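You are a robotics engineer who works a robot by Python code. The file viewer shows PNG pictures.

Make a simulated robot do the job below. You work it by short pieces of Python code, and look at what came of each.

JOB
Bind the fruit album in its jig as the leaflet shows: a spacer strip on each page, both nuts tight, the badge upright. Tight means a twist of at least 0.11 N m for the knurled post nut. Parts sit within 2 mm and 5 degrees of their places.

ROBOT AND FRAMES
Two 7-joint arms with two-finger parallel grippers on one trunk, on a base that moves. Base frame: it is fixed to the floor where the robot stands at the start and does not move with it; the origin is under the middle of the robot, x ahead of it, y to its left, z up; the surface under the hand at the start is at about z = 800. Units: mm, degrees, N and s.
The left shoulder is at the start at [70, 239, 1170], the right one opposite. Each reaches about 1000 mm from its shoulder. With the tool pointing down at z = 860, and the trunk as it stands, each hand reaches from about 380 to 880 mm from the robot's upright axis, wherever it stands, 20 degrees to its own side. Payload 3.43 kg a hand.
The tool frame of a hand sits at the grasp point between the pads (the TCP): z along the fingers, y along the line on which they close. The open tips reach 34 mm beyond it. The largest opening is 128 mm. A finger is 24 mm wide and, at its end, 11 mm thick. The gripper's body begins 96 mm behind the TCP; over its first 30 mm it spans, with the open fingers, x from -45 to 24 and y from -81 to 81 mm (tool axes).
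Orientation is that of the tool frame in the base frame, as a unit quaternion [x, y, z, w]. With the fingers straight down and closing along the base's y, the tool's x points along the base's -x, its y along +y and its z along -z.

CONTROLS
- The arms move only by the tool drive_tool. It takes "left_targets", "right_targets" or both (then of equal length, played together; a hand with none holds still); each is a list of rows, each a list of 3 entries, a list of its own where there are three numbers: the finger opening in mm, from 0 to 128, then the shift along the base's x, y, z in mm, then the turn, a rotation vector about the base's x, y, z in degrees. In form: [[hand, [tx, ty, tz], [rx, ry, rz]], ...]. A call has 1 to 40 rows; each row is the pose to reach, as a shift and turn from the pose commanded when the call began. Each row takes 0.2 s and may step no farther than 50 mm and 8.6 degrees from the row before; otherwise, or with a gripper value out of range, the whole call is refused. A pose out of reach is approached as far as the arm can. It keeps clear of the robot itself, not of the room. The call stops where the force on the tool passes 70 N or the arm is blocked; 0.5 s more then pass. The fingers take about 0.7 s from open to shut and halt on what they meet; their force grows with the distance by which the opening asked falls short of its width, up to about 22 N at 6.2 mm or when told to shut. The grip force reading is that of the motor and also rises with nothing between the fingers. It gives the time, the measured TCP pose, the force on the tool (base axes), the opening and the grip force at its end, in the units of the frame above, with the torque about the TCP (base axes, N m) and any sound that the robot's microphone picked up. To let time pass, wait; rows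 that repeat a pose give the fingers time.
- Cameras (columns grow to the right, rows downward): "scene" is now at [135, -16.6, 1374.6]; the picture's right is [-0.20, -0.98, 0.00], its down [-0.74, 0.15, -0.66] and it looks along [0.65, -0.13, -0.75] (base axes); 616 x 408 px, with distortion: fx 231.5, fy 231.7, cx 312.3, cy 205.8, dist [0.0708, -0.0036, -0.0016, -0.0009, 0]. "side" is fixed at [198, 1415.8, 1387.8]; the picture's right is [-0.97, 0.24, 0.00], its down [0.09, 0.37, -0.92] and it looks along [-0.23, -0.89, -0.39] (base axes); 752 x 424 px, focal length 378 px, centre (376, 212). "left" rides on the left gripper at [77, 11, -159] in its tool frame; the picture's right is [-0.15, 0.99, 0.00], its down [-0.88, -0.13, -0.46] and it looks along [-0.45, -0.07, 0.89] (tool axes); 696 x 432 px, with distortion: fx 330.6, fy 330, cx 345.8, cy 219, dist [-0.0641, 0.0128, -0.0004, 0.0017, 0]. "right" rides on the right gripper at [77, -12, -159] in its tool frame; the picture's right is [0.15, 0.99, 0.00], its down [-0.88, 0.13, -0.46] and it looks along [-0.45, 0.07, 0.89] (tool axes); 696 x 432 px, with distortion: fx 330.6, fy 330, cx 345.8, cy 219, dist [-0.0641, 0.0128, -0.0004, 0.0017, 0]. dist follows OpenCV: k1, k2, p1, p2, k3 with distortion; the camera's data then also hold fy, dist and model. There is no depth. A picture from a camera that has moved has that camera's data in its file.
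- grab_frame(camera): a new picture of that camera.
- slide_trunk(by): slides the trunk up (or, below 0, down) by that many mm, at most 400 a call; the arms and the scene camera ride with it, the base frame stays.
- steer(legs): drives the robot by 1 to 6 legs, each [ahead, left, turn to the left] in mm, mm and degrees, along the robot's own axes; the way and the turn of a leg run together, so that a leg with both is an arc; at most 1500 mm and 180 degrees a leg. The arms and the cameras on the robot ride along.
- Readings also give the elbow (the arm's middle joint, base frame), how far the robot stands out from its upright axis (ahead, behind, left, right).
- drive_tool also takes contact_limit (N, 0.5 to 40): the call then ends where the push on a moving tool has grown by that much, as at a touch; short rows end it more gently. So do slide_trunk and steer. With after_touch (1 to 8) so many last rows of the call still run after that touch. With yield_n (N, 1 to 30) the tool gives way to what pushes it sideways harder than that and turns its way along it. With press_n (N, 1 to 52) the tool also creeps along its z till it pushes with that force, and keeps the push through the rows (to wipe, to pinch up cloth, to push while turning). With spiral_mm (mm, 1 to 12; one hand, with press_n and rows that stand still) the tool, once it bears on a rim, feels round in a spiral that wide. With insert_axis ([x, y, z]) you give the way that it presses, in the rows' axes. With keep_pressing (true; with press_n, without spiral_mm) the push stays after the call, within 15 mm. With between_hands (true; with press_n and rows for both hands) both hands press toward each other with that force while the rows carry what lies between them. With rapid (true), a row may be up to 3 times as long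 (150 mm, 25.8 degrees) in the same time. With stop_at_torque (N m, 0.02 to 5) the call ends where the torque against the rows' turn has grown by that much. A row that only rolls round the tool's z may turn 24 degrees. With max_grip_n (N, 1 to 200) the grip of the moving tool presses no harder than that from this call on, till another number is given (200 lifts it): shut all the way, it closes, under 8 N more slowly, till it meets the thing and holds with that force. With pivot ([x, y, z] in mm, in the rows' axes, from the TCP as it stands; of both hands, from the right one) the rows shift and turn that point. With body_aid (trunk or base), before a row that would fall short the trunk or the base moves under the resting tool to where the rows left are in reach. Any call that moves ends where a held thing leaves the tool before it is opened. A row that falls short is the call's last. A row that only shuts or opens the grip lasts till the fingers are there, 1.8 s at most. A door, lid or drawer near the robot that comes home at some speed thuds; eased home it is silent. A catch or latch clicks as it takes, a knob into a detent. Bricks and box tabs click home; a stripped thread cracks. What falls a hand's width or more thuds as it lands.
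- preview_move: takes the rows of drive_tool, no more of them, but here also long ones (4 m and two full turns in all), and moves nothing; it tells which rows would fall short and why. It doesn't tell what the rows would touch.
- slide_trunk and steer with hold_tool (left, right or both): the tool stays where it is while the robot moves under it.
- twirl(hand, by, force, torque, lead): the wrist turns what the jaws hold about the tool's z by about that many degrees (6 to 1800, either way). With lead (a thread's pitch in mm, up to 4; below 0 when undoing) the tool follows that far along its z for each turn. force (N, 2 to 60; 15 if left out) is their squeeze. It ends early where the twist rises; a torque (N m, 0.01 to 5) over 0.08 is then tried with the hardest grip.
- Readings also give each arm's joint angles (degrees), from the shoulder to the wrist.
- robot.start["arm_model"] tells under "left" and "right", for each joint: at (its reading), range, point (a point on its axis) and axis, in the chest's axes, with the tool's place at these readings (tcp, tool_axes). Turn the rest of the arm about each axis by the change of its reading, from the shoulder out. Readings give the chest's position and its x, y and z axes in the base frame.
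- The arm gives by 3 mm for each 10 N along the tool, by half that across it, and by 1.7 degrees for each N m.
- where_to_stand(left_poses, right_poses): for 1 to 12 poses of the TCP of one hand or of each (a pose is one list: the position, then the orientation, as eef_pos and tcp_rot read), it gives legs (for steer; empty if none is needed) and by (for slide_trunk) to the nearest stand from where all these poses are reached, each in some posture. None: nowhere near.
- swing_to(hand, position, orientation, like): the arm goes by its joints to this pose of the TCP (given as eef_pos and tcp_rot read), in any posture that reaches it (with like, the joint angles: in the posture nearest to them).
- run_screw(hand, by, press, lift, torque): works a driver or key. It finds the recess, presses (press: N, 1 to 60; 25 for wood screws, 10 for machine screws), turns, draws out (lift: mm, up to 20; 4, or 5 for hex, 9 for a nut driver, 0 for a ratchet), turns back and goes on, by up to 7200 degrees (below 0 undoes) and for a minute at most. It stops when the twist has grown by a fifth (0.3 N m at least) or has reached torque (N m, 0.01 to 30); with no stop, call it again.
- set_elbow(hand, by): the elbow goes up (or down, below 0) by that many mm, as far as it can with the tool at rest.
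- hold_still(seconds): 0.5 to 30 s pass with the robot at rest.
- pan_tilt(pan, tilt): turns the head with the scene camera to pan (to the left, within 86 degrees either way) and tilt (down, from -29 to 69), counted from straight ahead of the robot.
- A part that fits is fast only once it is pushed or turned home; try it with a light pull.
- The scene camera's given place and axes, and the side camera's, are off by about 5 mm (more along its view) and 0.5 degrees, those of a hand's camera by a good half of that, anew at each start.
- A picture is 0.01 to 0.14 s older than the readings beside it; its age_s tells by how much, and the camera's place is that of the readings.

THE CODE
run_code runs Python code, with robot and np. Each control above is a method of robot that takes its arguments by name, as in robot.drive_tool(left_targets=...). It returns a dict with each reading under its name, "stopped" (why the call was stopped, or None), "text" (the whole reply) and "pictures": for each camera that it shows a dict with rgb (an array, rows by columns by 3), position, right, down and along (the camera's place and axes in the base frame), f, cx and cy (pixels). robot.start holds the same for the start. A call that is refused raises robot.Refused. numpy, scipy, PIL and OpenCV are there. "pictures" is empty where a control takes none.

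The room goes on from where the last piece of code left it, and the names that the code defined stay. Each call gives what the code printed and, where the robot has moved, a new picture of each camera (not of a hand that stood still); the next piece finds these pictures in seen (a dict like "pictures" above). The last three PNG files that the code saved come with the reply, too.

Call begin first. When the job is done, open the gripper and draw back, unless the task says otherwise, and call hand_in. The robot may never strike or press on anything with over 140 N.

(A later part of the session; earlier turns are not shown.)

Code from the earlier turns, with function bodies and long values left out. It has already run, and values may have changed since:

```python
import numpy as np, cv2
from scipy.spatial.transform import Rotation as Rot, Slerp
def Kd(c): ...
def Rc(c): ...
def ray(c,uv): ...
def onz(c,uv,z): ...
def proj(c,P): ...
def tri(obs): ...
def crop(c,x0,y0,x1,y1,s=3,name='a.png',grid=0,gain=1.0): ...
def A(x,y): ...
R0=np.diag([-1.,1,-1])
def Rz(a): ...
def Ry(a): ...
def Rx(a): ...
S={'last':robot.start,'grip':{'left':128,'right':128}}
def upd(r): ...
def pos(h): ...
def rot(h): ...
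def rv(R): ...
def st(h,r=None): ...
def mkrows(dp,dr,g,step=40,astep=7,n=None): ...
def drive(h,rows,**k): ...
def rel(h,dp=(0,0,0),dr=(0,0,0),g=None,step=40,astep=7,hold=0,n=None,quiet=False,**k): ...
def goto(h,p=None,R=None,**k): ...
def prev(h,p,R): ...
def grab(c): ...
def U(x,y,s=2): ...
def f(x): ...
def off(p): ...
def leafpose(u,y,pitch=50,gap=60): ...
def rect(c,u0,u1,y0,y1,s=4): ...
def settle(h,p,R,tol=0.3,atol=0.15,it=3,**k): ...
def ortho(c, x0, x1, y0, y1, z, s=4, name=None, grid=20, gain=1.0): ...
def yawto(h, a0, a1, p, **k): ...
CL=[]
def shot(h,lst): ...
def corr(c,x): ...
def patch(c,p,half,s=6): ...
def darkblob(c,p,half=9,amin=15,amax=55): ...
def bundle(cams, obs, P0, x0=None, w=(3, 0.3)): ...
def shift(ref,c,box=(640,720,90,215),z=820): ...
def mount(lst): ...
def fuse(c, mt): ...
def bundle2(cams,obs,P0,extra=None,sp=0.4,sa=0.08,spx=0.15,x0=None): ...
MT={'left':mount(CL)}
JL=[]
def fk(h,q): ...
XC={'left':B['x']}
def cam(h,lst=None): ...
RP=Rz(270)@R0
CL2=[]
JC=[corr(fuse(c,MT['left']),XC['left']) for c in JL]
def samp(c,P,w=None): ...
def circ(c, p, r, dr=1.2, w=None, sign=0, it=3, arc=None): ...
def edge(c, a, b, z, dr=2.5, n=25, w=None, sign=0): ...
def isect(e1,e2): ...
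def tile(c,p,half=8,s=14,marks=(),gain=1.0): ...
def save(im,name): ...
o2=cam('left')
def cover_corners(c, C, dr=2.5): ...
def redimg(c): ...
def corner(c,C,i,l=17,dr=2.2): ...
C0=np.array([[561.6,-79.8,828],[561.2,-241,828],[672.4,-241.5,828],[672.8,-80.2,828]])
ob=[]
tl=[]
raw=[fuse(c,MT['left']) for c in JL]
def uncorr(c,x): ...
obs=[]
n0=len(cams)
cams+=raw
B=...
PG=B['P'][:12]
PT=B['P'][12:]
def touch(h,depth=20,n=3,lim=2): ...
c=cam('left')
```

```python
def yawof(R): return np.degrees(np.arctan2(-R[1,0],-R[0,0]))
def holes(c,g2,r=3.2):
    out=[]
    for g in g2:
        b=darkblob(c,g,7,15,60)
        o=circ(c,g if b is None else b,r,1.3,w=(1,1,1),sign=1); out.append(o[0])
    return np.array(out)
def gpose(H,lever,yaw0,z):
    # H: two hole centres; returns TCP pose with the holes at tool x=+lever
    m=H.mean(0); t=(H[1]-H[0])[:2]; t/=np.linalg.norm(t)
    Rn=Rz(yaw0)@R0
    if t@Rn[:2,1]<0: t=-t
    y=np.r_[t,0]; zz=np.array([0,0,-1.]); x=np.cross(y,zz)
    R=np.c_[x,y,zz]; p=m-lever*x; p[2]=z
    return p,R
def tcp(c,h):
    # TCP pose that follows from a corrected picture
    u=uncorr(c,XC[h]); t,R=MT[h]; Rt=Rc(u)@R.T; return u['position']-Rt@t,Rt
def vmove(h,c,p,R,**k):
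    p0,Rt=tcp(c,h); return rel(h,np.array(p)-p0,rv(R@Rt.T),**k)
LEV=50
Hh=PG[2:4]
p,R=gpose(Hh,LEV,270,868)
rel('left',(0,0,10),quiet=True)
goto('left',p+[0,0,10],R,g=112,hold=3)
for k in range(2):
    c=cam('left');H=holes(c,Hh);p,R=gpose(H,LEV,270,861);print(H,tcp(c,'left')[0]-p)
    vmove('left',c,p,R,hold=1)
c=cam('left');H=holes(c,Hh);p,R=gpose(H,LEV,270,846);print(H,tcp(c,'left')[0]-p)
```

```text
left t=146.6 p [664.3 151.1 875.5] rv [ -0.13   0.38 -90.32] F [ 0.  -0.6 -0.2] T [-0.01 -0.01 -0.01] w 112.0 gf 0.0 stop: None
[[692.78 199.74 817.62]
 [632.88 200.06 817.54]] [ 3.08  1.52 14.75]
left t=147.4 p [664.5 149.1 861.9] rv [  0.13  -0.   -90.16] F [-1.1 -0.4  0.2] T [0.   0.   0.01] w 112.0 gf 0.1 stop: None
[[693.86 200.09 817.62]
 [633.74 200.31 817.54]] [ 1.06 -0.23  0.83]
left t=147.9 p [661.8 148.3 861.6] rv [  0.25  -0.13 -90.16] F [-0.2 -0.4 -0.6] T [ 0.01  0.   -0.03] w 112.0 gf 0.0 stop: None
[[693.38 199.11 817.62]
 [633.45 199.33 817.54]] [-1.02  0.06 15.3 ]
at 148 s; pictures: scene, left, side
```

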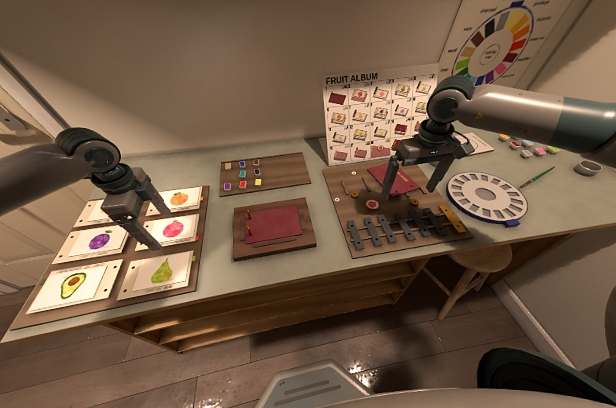

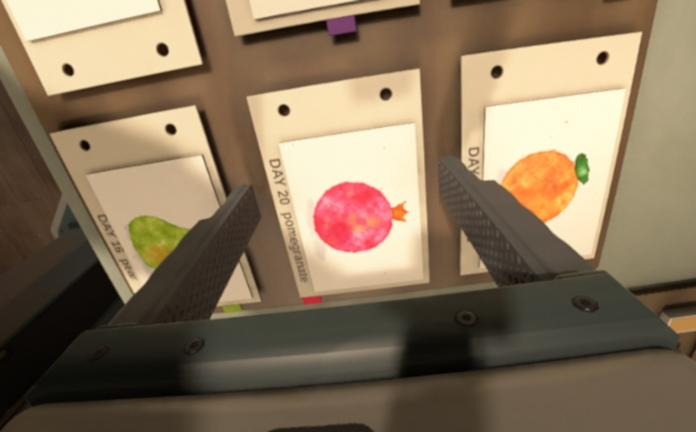

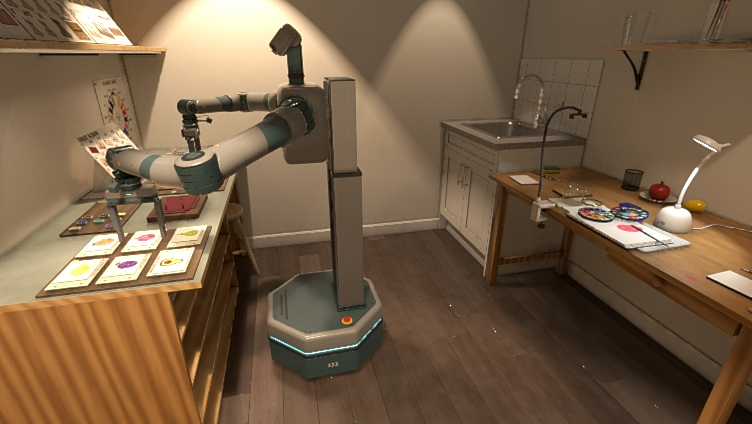

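```python
vmove('left',c,p,R,step=3,contact_limit=4,hold=2)
def intool(c,h,uv2,d=60.):
    # two holes, level in the tool frame, d apart -> tool-frame places
    p0,Rt=tcp(c,h); v=ray(c,uv2)@Rt; o=Rt.T@(c['position']-p0)
    q=v/v[:,2:]; s=d/np.linalg.norm(q[0]-q[1]); return o+q*s
c=cam('left');H=holes(c,Hh);print(H,tcp(c,'left')[0]-p);print(intool(c,'left',proj(c,H)))
crop(c,200,40,500,260,4,'a.png',20,1.3);
```

```text
left t=149.7 p [661.8 148.6 847.7] rv [ -0.38  -0.25 -90.24] F [ 0.4 -0.1 -0.2] T [ 0.02 -0.02  0.05] w 112.0 gf 0.0 stop: None
[[692.98 199.65 817.62]
 [632.84 199.89 817.54]] [-1.91  0.24  2.37]
[[ 50.58  31.45  30.  ]
 [ 50.6  -28.55  30.  ]]
at 150 s; pictures: scene, left, side, a.png
```

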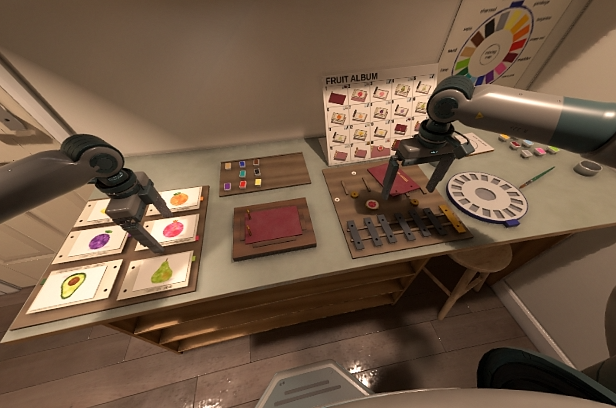

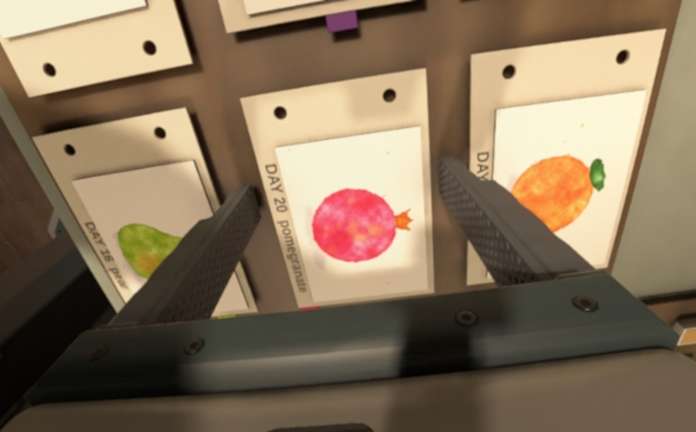

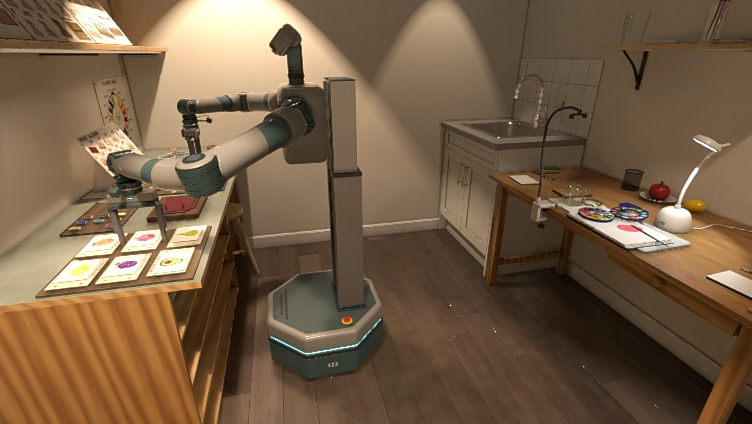

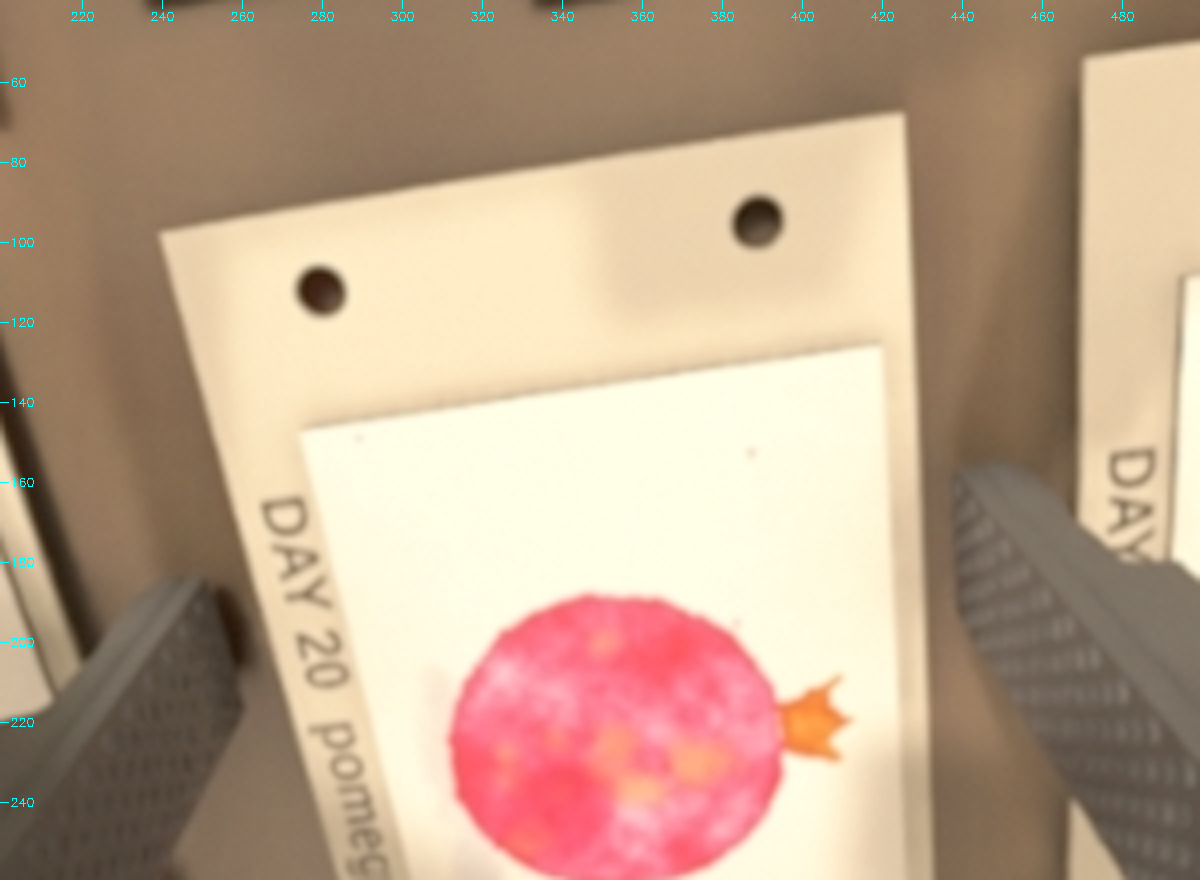

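```python
rel('left',(1.3,0,-1.2),hold=2)
c=cam('left');H=holes(c,Hh);print(intool(c,'left',proj(c,H)))
rows=[[g,[0,0,0],[0,0,0]] for g in (107,103,99,95,92,92)]
drive('left',rows);st('left')
c=cam('left');H=holes(c,Hh);HT=intool(c,'left',proj(c,H));print(HT)
rel('left',(0,0,20),step=5,hold=2)
def held(c,h,HT,r=3.2,sign=1):
    p0,Rt=tcp(c,h); g=p0+HT@Rt.T
    H=np.array([circ(c,q,r,1.3,w=(1,1,1) if sign else None,sign=sign)[0] for q in g]); return intool(c,h,proj(c,H))
c=cam('left');print(held(c,'left',HT))
```

```text
left t=150.4 p [660.1 148.5 845.8] rv [ -0.38  -0.25 -90.24] F [ 0.  -0.2 -0.2] T [0.   0.01 0.03] w 112.0 gf 0.0 stop: None
[[ 50.7   30.54  28.03]
 [ 50.69 -29.46  28.03]]
left t=152.0 p [659.9 148.7 845.9] rv [ -0.38  -0.13 -90.32] F [0.2 0.  0.4] T [-0.02 -0.02  0.  ] w 98.7 gf 21.8 stop: None
[[ 50.53  29.96  27.98]
 [ 50.3  -30.04  27.98]]
left t=153.3 p [663.1 148.  864.5] rv [ -0.38  -0.13 -90.32] F [0.4 0.5 0.2] T [-0.02 -0.01  0.01] w 98.7 gf 21.5 stop: None
[[ 50.74  29.93  27.92]
 [ 50.41 -30.07  27.92]]
at 153 s; pictures: scene, left, side
```

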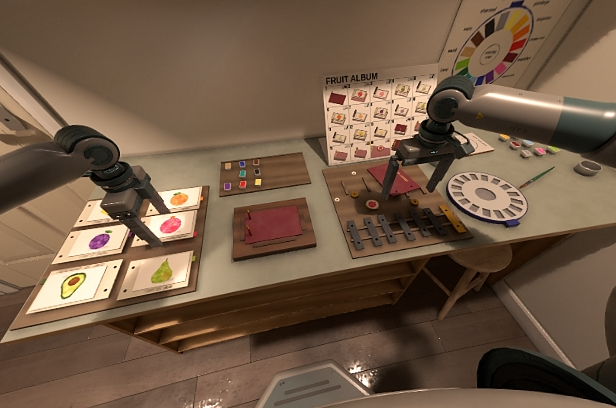

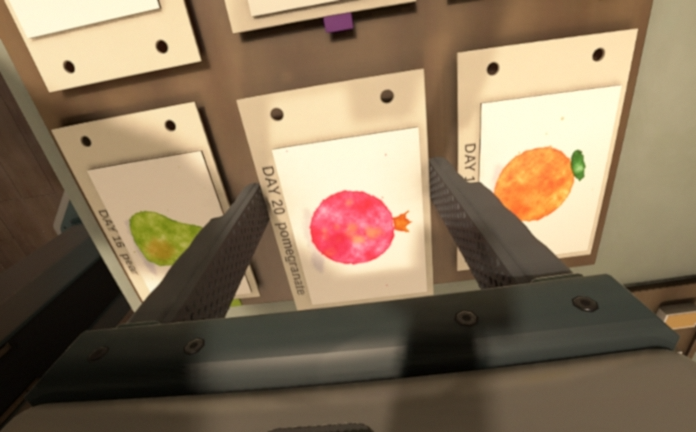

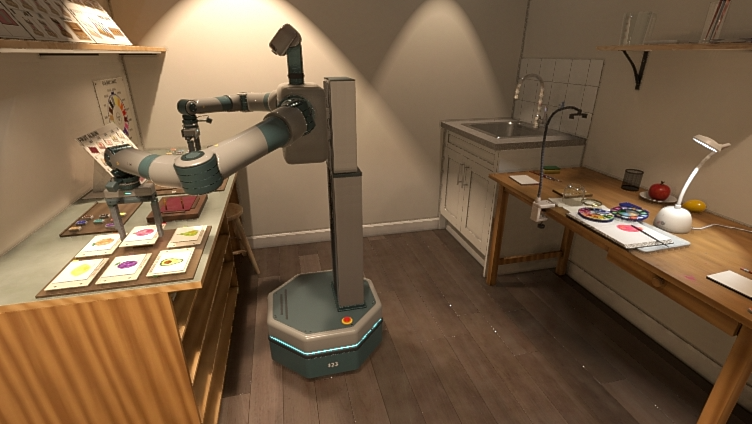

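```python
HT=held(c,'left',HT)
JC=[corr(cams[n0+i],B['x']+B['N'][n0+i]) for i in range(len(JL))]
def rgimg(c):
    d=dict(c); a=c['rgb'].astype(np.float32)+2; r=(a[...,0]-a[...,1])/(a[...,0]+a[...,1])*400
    d['rgb']=np.repeat(r[...,None],3,2); return d
for z in (826.,):
  for c_ in JC:
    g=rgimg(c_);o=[]
    for a,b in [((690,-46),(545,-46)),((527.5,-60),(527.5,-120)),((706.5,-120),(706.5,-60))]:
        e=edge(g,a,b,z,3,40,w=(1,0,0),sign=1); e2=edge(c_,a,b,z,3,40,w=(0,1,1),sign=-1);o.append(np.r_[e[0],e2[0],e2[2]])
    print(c_['position'],'| y',o[0][[1,3,4]],'x',o[1][[0,2,4]],o[2][[0,2,4]])
def place_pose(HT,gap,z0=None):
    # TCP pose that sets the holes over the posts, top face gap above the post tops
    t=(PT[1]-PT[0])[:2]; u=(HT[1]-HT[0])@RP.T
    if u[:2]@t<0: u=-u
    a=np.degrees(np.arctan2(t[1],t[0])-np.arctan2(u[1],u[0])); a=(a+180)%360-180
    R=Rz(a)@RP
    return PT.mean(0)+[0,0,gap]-R@HT.mean(0),R
rel('left',(0,0,75),step=20,quiet=True)
p,R=place_pose(HT,30);goto('left',p,R,step=25,hold=2)
p,R=place_pose(HT,7);goto('left',p,R,step=8,hold=3)
c=cam('left');print(held(c,'left',HT))
p0,Rt=tcp(c,'left');Hw=p0+HT@Rt.T;print(Hw-PT)
def showholes(c,h,HT,name='a.png',gain=1.3):
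    p0,Rt=tcp(c,h);Hw=p0+HT@Rt.T;Hw=Hw[np.argsort(Hw[:,0])]
    t=[tile(c,Hw[j],8,30,[(onz(c,proj(c,PT[j]),Hw[j,2]),2,(0,255,255))],gain) for j in range(2)]
    save(np.hstack(t),name)
showholes(c,'left',HT)
```

```text
[ 629.53  -46.83 1077.5 ] | y [-44.55 -44.69   0.15] x [529.17 528.88   0.06] [707.07 707.47   0.15]
[ 632.    -93.6  1070.52] | y [-45.12 -45.65   2.23] x [529.15 528.81   0.04] [707.34 707.52   0.06]
[ 627.72   15.69 1071.12] | y [-43.33 -43.24   0.17] x [528.84 528.68   0.06] [706.49 707.6    1.72]
[ 626.64  -79.55 1077.42] | y [-45.64 -45.66   0.93] x [529.46 529.15   0.06] [706.97 707.26   0.09]
[ 633.07  -83.86 1057.24] | y [-44.11 -48.06   1.96] x [529.38 529.08   0.06] [707.18 707.43   0.1 ]
[ 626.05   35.16 1089.27] | y [-43.18 -47.86   1.03] x [528.74 528.43   0.08] [706.86 707.23   0.71]
[ 632.16  -80.62 1070.41] | y [-45.22 -44.56   2.16] x [529.29 528.99   0.04] [707.05 707.38   0.1 ]
[ 603.43  -34.14 1073.31] | y [-44.34 -44.39   0.15] x [529.39 528.94   0.05] [706.86 707.2    0.05]
[ 662.67  -62.13 1070.42] | y [-44.59 -44.83   0.14] x [529.54 529.21   0.05] [707.34 707.73   0.04]
left t=157.7 p [ 618.  -146.9  934.8] rv [  0.13  -0.13 -90.49] F [-0.5 -0.4 -0.3] T [0.01 0.   0.  ] w 98.7 gf 22.0 stop: None
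left t=158.9 p [ 615.3 -145.   911. ] rv [  0.13  -0.13 -90.65] F [ 0.2  0.1 -0.6] T [0.   0.01 0.  ] w 98.7 gf 21.4 stop: None
[[ 50.57  30.04  28.06]
 [ 50.36 -29.96  28.06]]
[[ 58.25   1.06   6.31]
 [-61.73   1.62   6.24]]
at 159 s; pictures: scene, left, side, a.png
```

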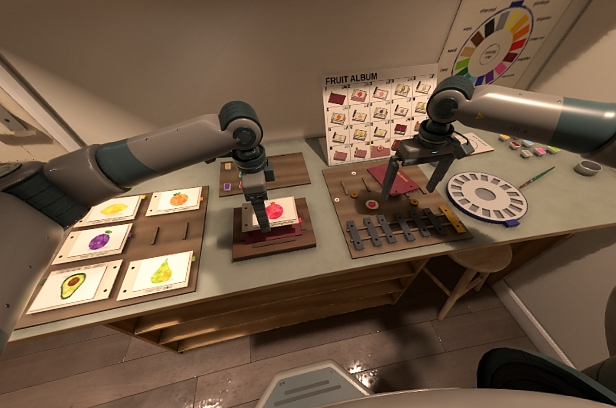

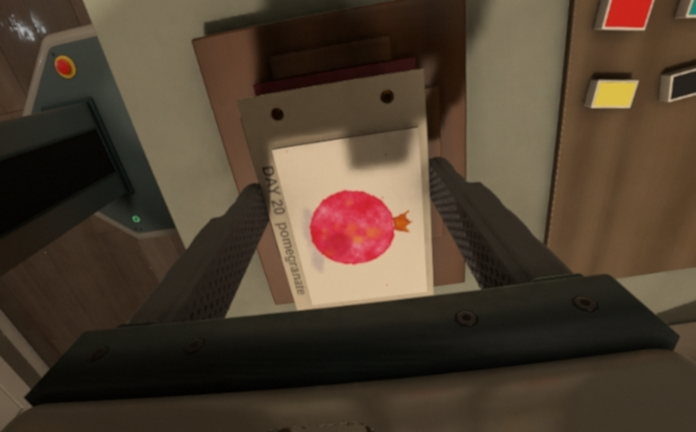

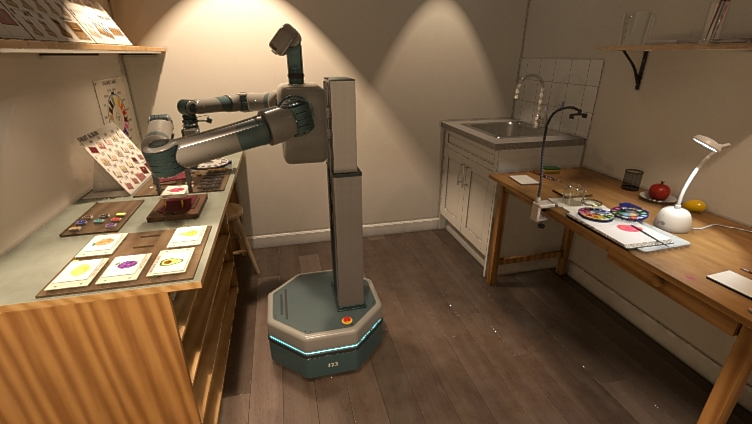

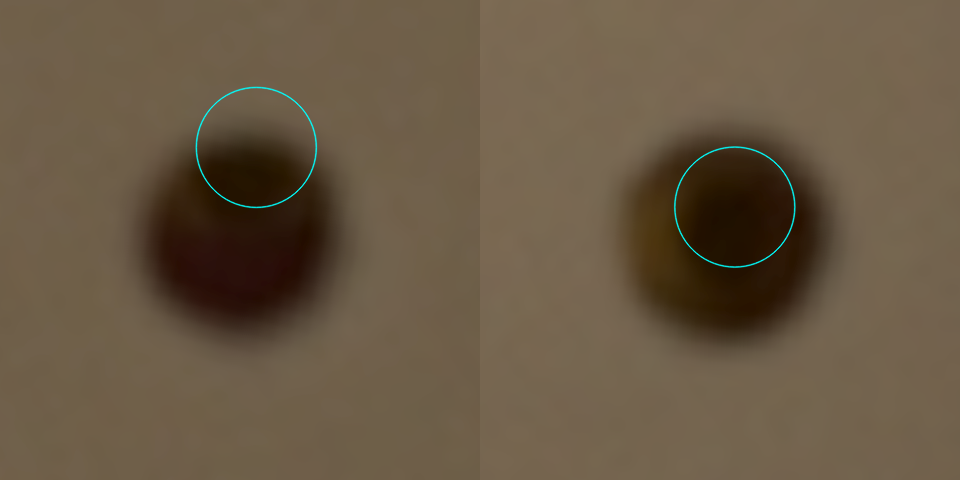

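```python
JREF=dict(x0=529.25,x1=707.15,y=-44.9)
def jigfix(c,verb=True):
    g=rgimg(c)
    e=[edge(g,a,b,826,3.5,40,w=(1,0,0),sign=1) for a,b in [((690,-45),(545,-45)),((529.2,-55),(529.2,-125)),((707.1,-125),(707.1,-55))]]
    dx=(e[1][0][0]+e[2][0][0]-JREF['x0']-JREF['x1'])/2; dy=e[0][0][1]-JREF['y']
    if verb: print('  jig dx %.2f dy %.2f width %.2f scat'%(dx,dy,e[2][0][0]-e[1][0][0]),[round(k[2],2) for k in e],'ang',[round(float(np.degrees(np.arctan2(k[1][1],k[1][0]))),2) for k in e])
    d=dict(c)
    if e[0][2]>.5 or abs(dy)>2.5: dy=0
    if max(e[1][2],e[2][2])>.5 or abs(dx)>2.5: dx=0
    d['position']=c['position']-[dx,dy,0]; return d
for c_ in JC: jigfix(c_)
def herr(c,h,HT):
    p0,Rt=tcp(c,h);Hw=p0+HT@Rt.T;Hw=Hw[np.argsort(Hw[:,0])];return Hw-PT
def align(h,HT,gap,n=5,tol=0.45):
    for k in range(n):
        c=jigfix(cam(h)); e=herr(c,h,HT); print('err',e.ravel())
        if np.linalg.norm(e[:,:2],axis=1).max()<tol or k==n-1: break
        m=e.mean(0); a=-np.degrees((e[1,1]-e[0,1])/60)
        if abs(a)<.2: a=0
        p0,Rt=tcp(c,h); lever=Rt@HT.mean(0); d=np.array([-m[0],-m[1],0 if abs(m[2]-gap)<1 else gap-m[2]])-(Rz(a)@lever-lever)
        rel(h,d*[.85,.85,1],(0,0,a),hold=2,quiet=True)
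    return c
c=align('left',HT,5.5);showholes(c,'left',HT)
```

```text
jig dx -0.04 dy 0.35 width 177.99 scat [0.19, 0.07, 0.16] ang [179.7, -90.44, 89.93]
  jig dx 0.04 dy 0.52 width 178.20 scat [2.3, 0.06, 0.1] ang [179.77, -90.45, 89.43]
  jig dx -0.15 dy 1.57 width 178.38 scat [0.14, 0.08, 1.02] ang [179.76, -90.49, 89.8]
  jig dx 0.02 dy -0.71 width 177.45 scat [0.98, 0.07, 0.11] ang [179.0, -90.49, 89.28]
  jig dx 0.08 dy 2.17 width 177.77 scat [1.29, 0.05, 0.08] ang [-178.92, -90.55, 89.37]
  jig dx -0.35 dy 1.74 width 178.25 scat [0.24, 0.11, 0.29] ang [179.81, -90.75, 90.3]
  jig dx -0.02 dy -0.35 width 177.76 scat [0.95, 0.07, 0.19] ang [179.07, -90.54, 88.94]
  jig dx -0.05 dy 0.56 width 177.45 scat [0.21, 0.14, 0.04] ang [179.73, -91.2, 89.8]
  jig dx 0.24 dy 0.31 width 177.83 scat [0.25, 0.06, 0.08] ang [179.4, -90.42, 90.16]
  jig dx -0.97 dy 0.15 width 177.70 scat [0.29, 0.07, 0.24] ang [179.69, -90.57, 90.03]
err [-0.78  1.21  6.23 -0.76  1.18  6.32]
  jig dx -1.03 dy 0.06 width 177.67 scat [0.3, 0.07, 0.19] ang [-179.96, -90.41, 90.11]
err [-0.79  1.29  6.39 -0.77  1.35  6.47]
  jig dx 0.59 dy -0.02 width 177.87 scat [0.36, 0.07, 0.2] ang [179.53, -90.34, 89.47]
err [0.22 0.1  6.67 0.24 0.1  6.77]
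at 160 s; pictures: scene, side, a.png
```

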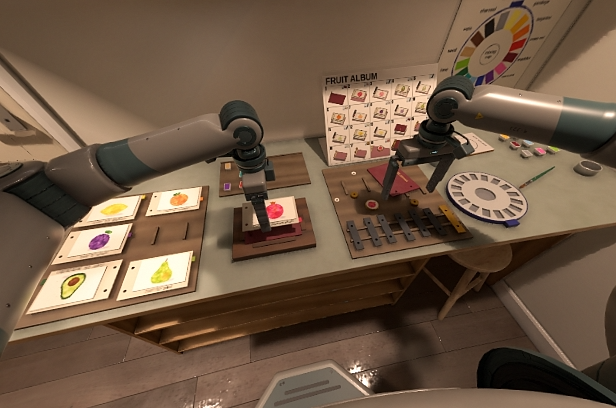

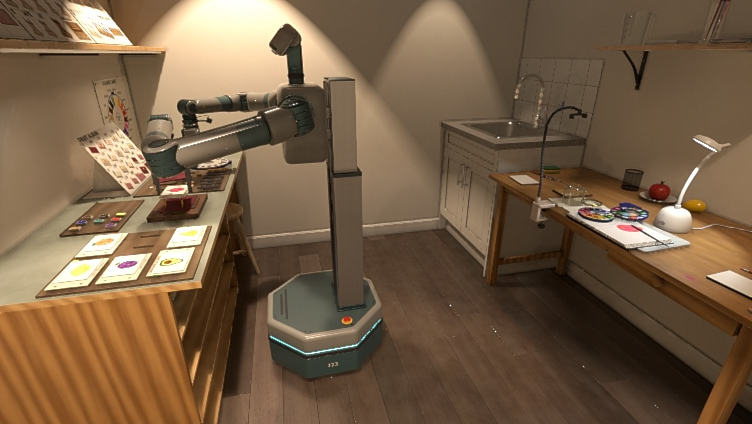

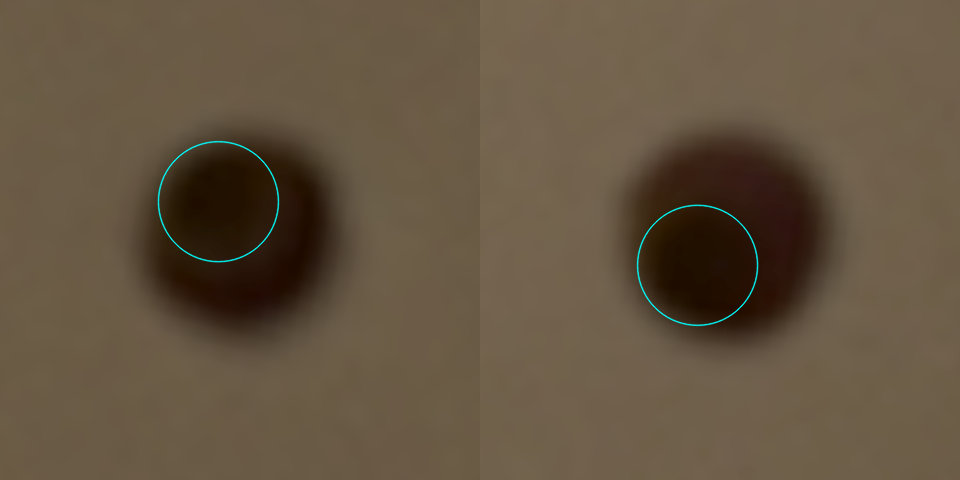

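```python
JREF['y']=-44.6
r=rel('left',(0,0,-14),step=1.5,contact_limit=2.5,hold=1)
c=jigfix(cam('left'));print(herr(c,'left',HT),held(c,'left',HT));showholes(c,'left',HT)
```

```text
left t=163.2 p [ 616.6 -146.8  897.6] rv [ -0.    -0.13 -90.65] F [-0.8  0.1 -0.1] T [-0.02  0.    0.01] w 98.7 gf 21.4 stop: None
  jig dx -1.37 dy 0.45 width 177.50 scat [0.34, 0.06, 0.21] ang [179.45, -90.43, 89.58]
[[ 0.51  0.2  -7.66]
 [ 0.53  0.13 -7.63]] [[ 50.48  29.95  28.01]
 [ 50.22 -30.05  28.01]]
at 163 s; pictures: scene, left, side, a.png
```

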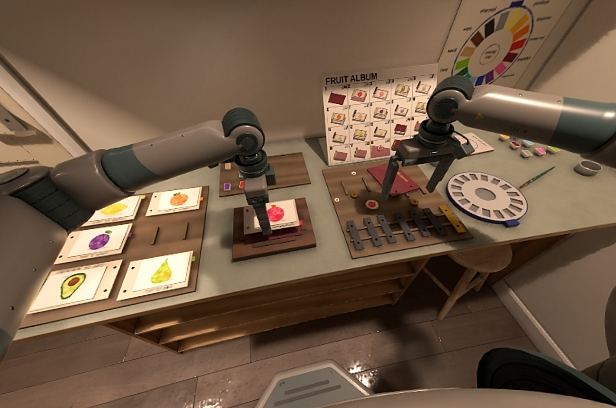

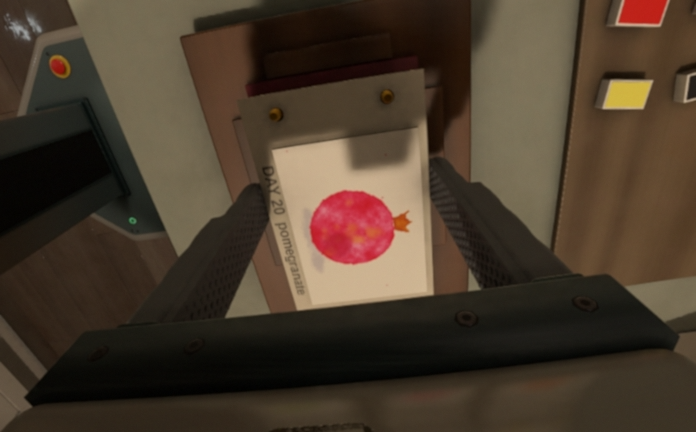

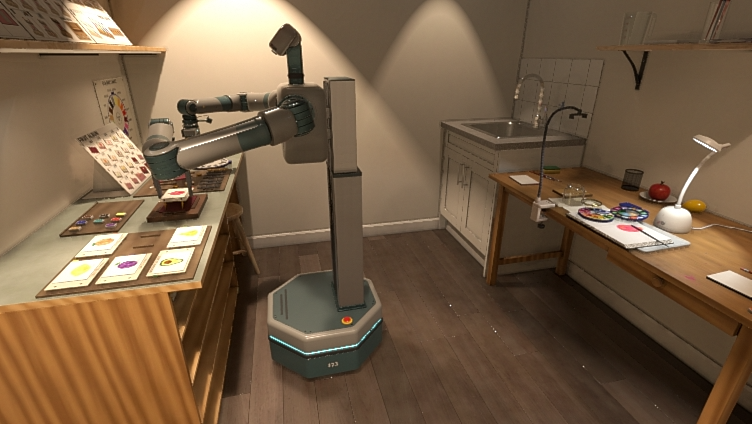

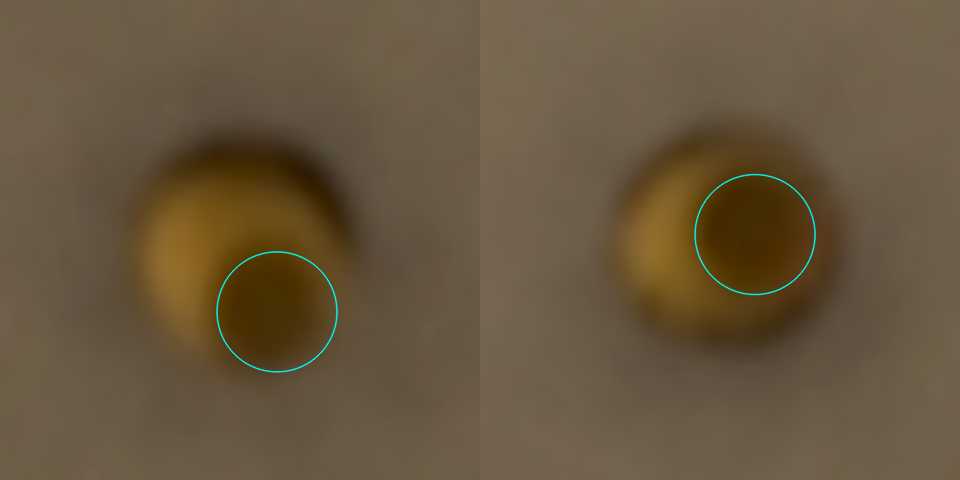

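```python
r=rel('left',(-.3,-.1,-38),step=2,contact_limit=3,hold=1)
c=jigfix(cam('left'));print(herr(c,'left',HT))
if pos('left')[2]<867:
    rel('left',(0,0,.5),g=110,hold=3)
    rel('left',(0,0,70),step=10,hold=1)
    c=jigfix(cam('left'));ortho(c,540,700,-260,-60,832,6,'a.png',10)
```

```text
left t=167.7 p [ 618.  -144.8  863.8] rv [  0.13  -0.13 -90.49] F [ 0.7 -0.8 -0.7] T [-0.02  0.02  0.01] w 98.7 gf 21.5 stop: stopped in row 20 (left hand): the force on the tool changed by as much as was asked; the commanded pose now lies on the row's line, as far along as the tool got
  jig dx -0.22 dy -0.69 width 176.98 scat [0.43, 0.07, 0.15] ang [179.54, -90.41, 89.71]
[[  0.27   1.62 -41.23]
 [  0.29   1.68 -41.15]]
left t=168.7 p [ 619.2 -145.4  865.2] rv [  0.13  -0.13 -90.49] F [ 1.  -0.3 -1. ] T [0.03 0.04 0.04] w 110.3 gf 0.0 stop: None
left t=170.6 p [ 616.4 -147.   935. ] rv [  0.13  -0.13 -90.49] F [-0.6 -0.2  0.3] T [0.   0.   0.02] w 110.3 gf 0.0 stop: None
  jig dx -0.91 dy -0.82 width 177.88 scat [0.26, 0.07, 0.18] ang [179.73, -90.48, 89.82]
at 171 s; pictures: scene, left, side, a.png
```

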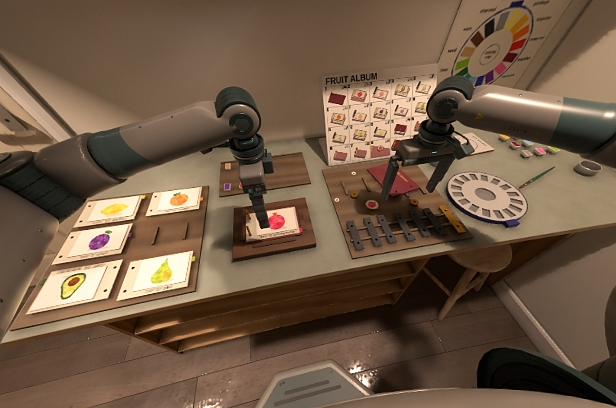

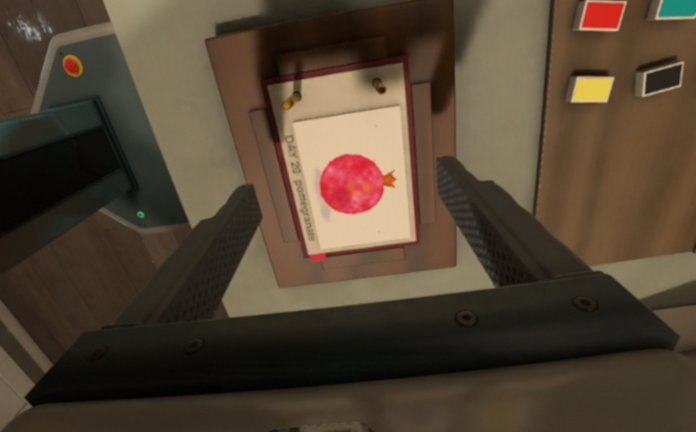

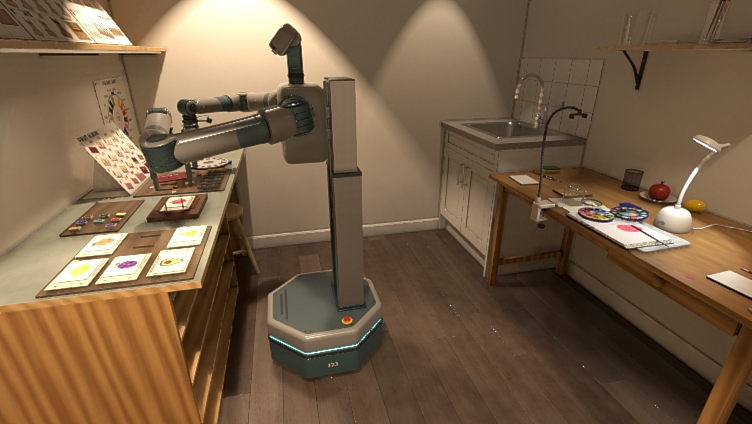

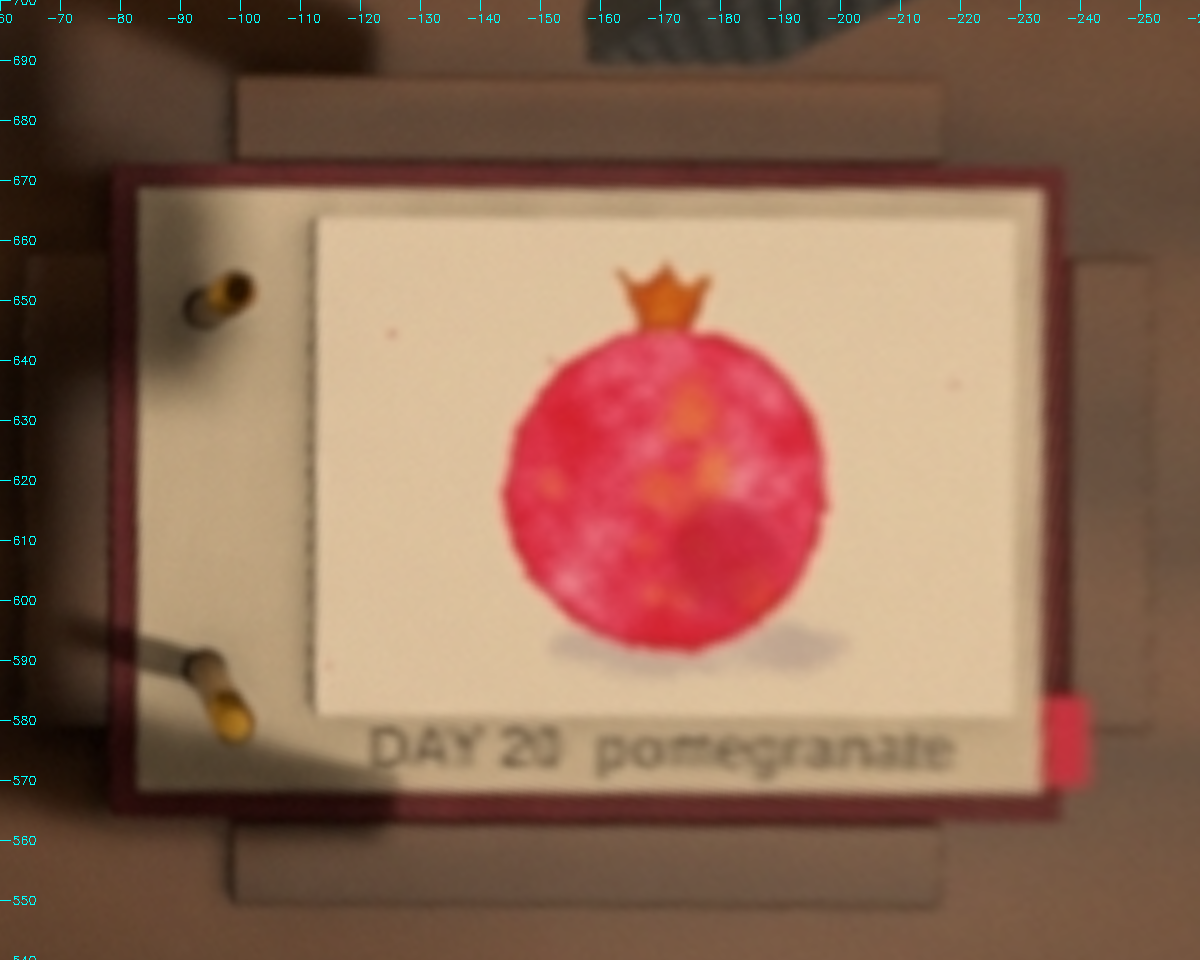

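```python
goto('left',(600,150,950),RP,quiet=True)
yawto('left',270,450,(560,294,950));st('left');print(S['last']['left_joint angles'])
CR=[];ya=0
for a,p in [(0,(640,-520,930)),(0,(740,-520,940)),(-45,(640,-560,920)),(-90,(560,-500,900)),(-90,(660,-540,960)),(-90,(720,-500,910)),(-135,(620,-540,930)),(-180,(560,-520,920)),(-180,(680,-520,940)),(-225,(620,-480,930)),(-270,(600,-500,920)),(-270,(700,-480,950))]:
    yawto('right',ya,a,p); ya=a
    goto('right',p,Rz(a)@R0,hold=3,quiet=True)
    print(pos('right'),S['last']['right_joint angles'])
    shot('right',CR)
yawto('right',-270,-90,(600,-500,950))
goto('right',(600,-440,900),Rx(-25)@Rz(-90)@R0,hold=3);shot('right',CR)
goto('right',(580,-500,950),Rz(-90)@R0,quiet=True)
goto('right',(560,-520,900),Ry(-25)@Rz(-20)@R0,hold=3);shot('right',CR)
goto('right',(560,-500,940),Rz(-90)@R0,hold=3);shot('right',CR)
save(np.vstack([np.hstack([cv2.resize(c['rgb'],(464,288)) for c in CR[i:i+3]]) for i in range(0,15,3)]),'a.png')
```

```text
left t=178.7 p [562.2 294.4 952.1] rv [-0.13  0.   89.84] F [ 0.3 -1.   0.2] T [-0.01 -0.02  0.  ] w 110.3 gf 0.0 stop: None
[71.9, 75.4, -67.5, 111.7, 87.6, -96.0, 125.6]
[ 639.6 -519.8  929.9] [81.5, 55.1, -81.0, 105.7, -94.2, 93.0, -130.2]
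[ 739.7 -518.9  940.7] [83.6, 44.6, -80.6, 83.6, -95.1, 94.1, -141.9]
[ 640.3 -561.1  921.3] [78.8, 58.3, -78.6, 103.6, -95.4, 93.3, -90.4]
[ 559.2 -498.3  899.9] [76.3, 59.6, -80.3, 121.4, -97.1, 91.7, -29.0]
[ 660.4 -538.9  960. ] [82.5, 54.4, -77.0, 100.8, -93.0, 97.4, -44.5]
[ 720.9 -500.8  908.3] [79.5, 45.3, -78.9, 89.4, -97.8, 93.1, -47.4]
[ 620.1 -540.6  930.3] [77.5, 58.5, -76.1, 108.7, -95.1, 95.0, 3.8]
[ 560.2 -520.6  918.1] [73.5, 61.8, -74.2, 121.0, -96.4, 94.7, 57.4]
[ 679.8 -519.4  940.3] [79.1, 50.6, -74.8, 97.7, -96.3, 97.2, 45.3]
[ 619.6 -482.4  928.9] [76.2, 52.4, -74.0, 111.1, -96.2, 97.4, 101.5]
[ 598.2 -500.6  920.2] [72.9, 55.8, -71.6, 114.5, -97.1, 97.6, 146.0]
[ 702.  -479.2  951. ] [78.8, 44.4, -72.1, 94.1, -97.4, 100.2, 137.5]
right t=215.6 p [ 599.9 -440.   902.3] rv [-19.34 -19.6  -88.38] F [0.2 0.  0. ] T [ 0.02 -0.01 -0.01] w 128.0 gf 0.0 stop: None
right t=221.3 p [ 560.1 -520.4  902.3] rv [  4.41 -24.49 -19.5 ] F [-0.2 -0.7  0.9] T [ 0.   -0.01  0.  ] w 128.0 gf 0.1 stop: None
right t=224.2 p [ 558.7 -501.3  939.9] rv [ -0.25   0.25 -90.4 ] F [0.3 0.  0.1] T [-0.02 -0.01 -0.02] w 128.0 gf 0.0 stop: None
at 224 s; pictures: scene, right, left, side, a.png
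```

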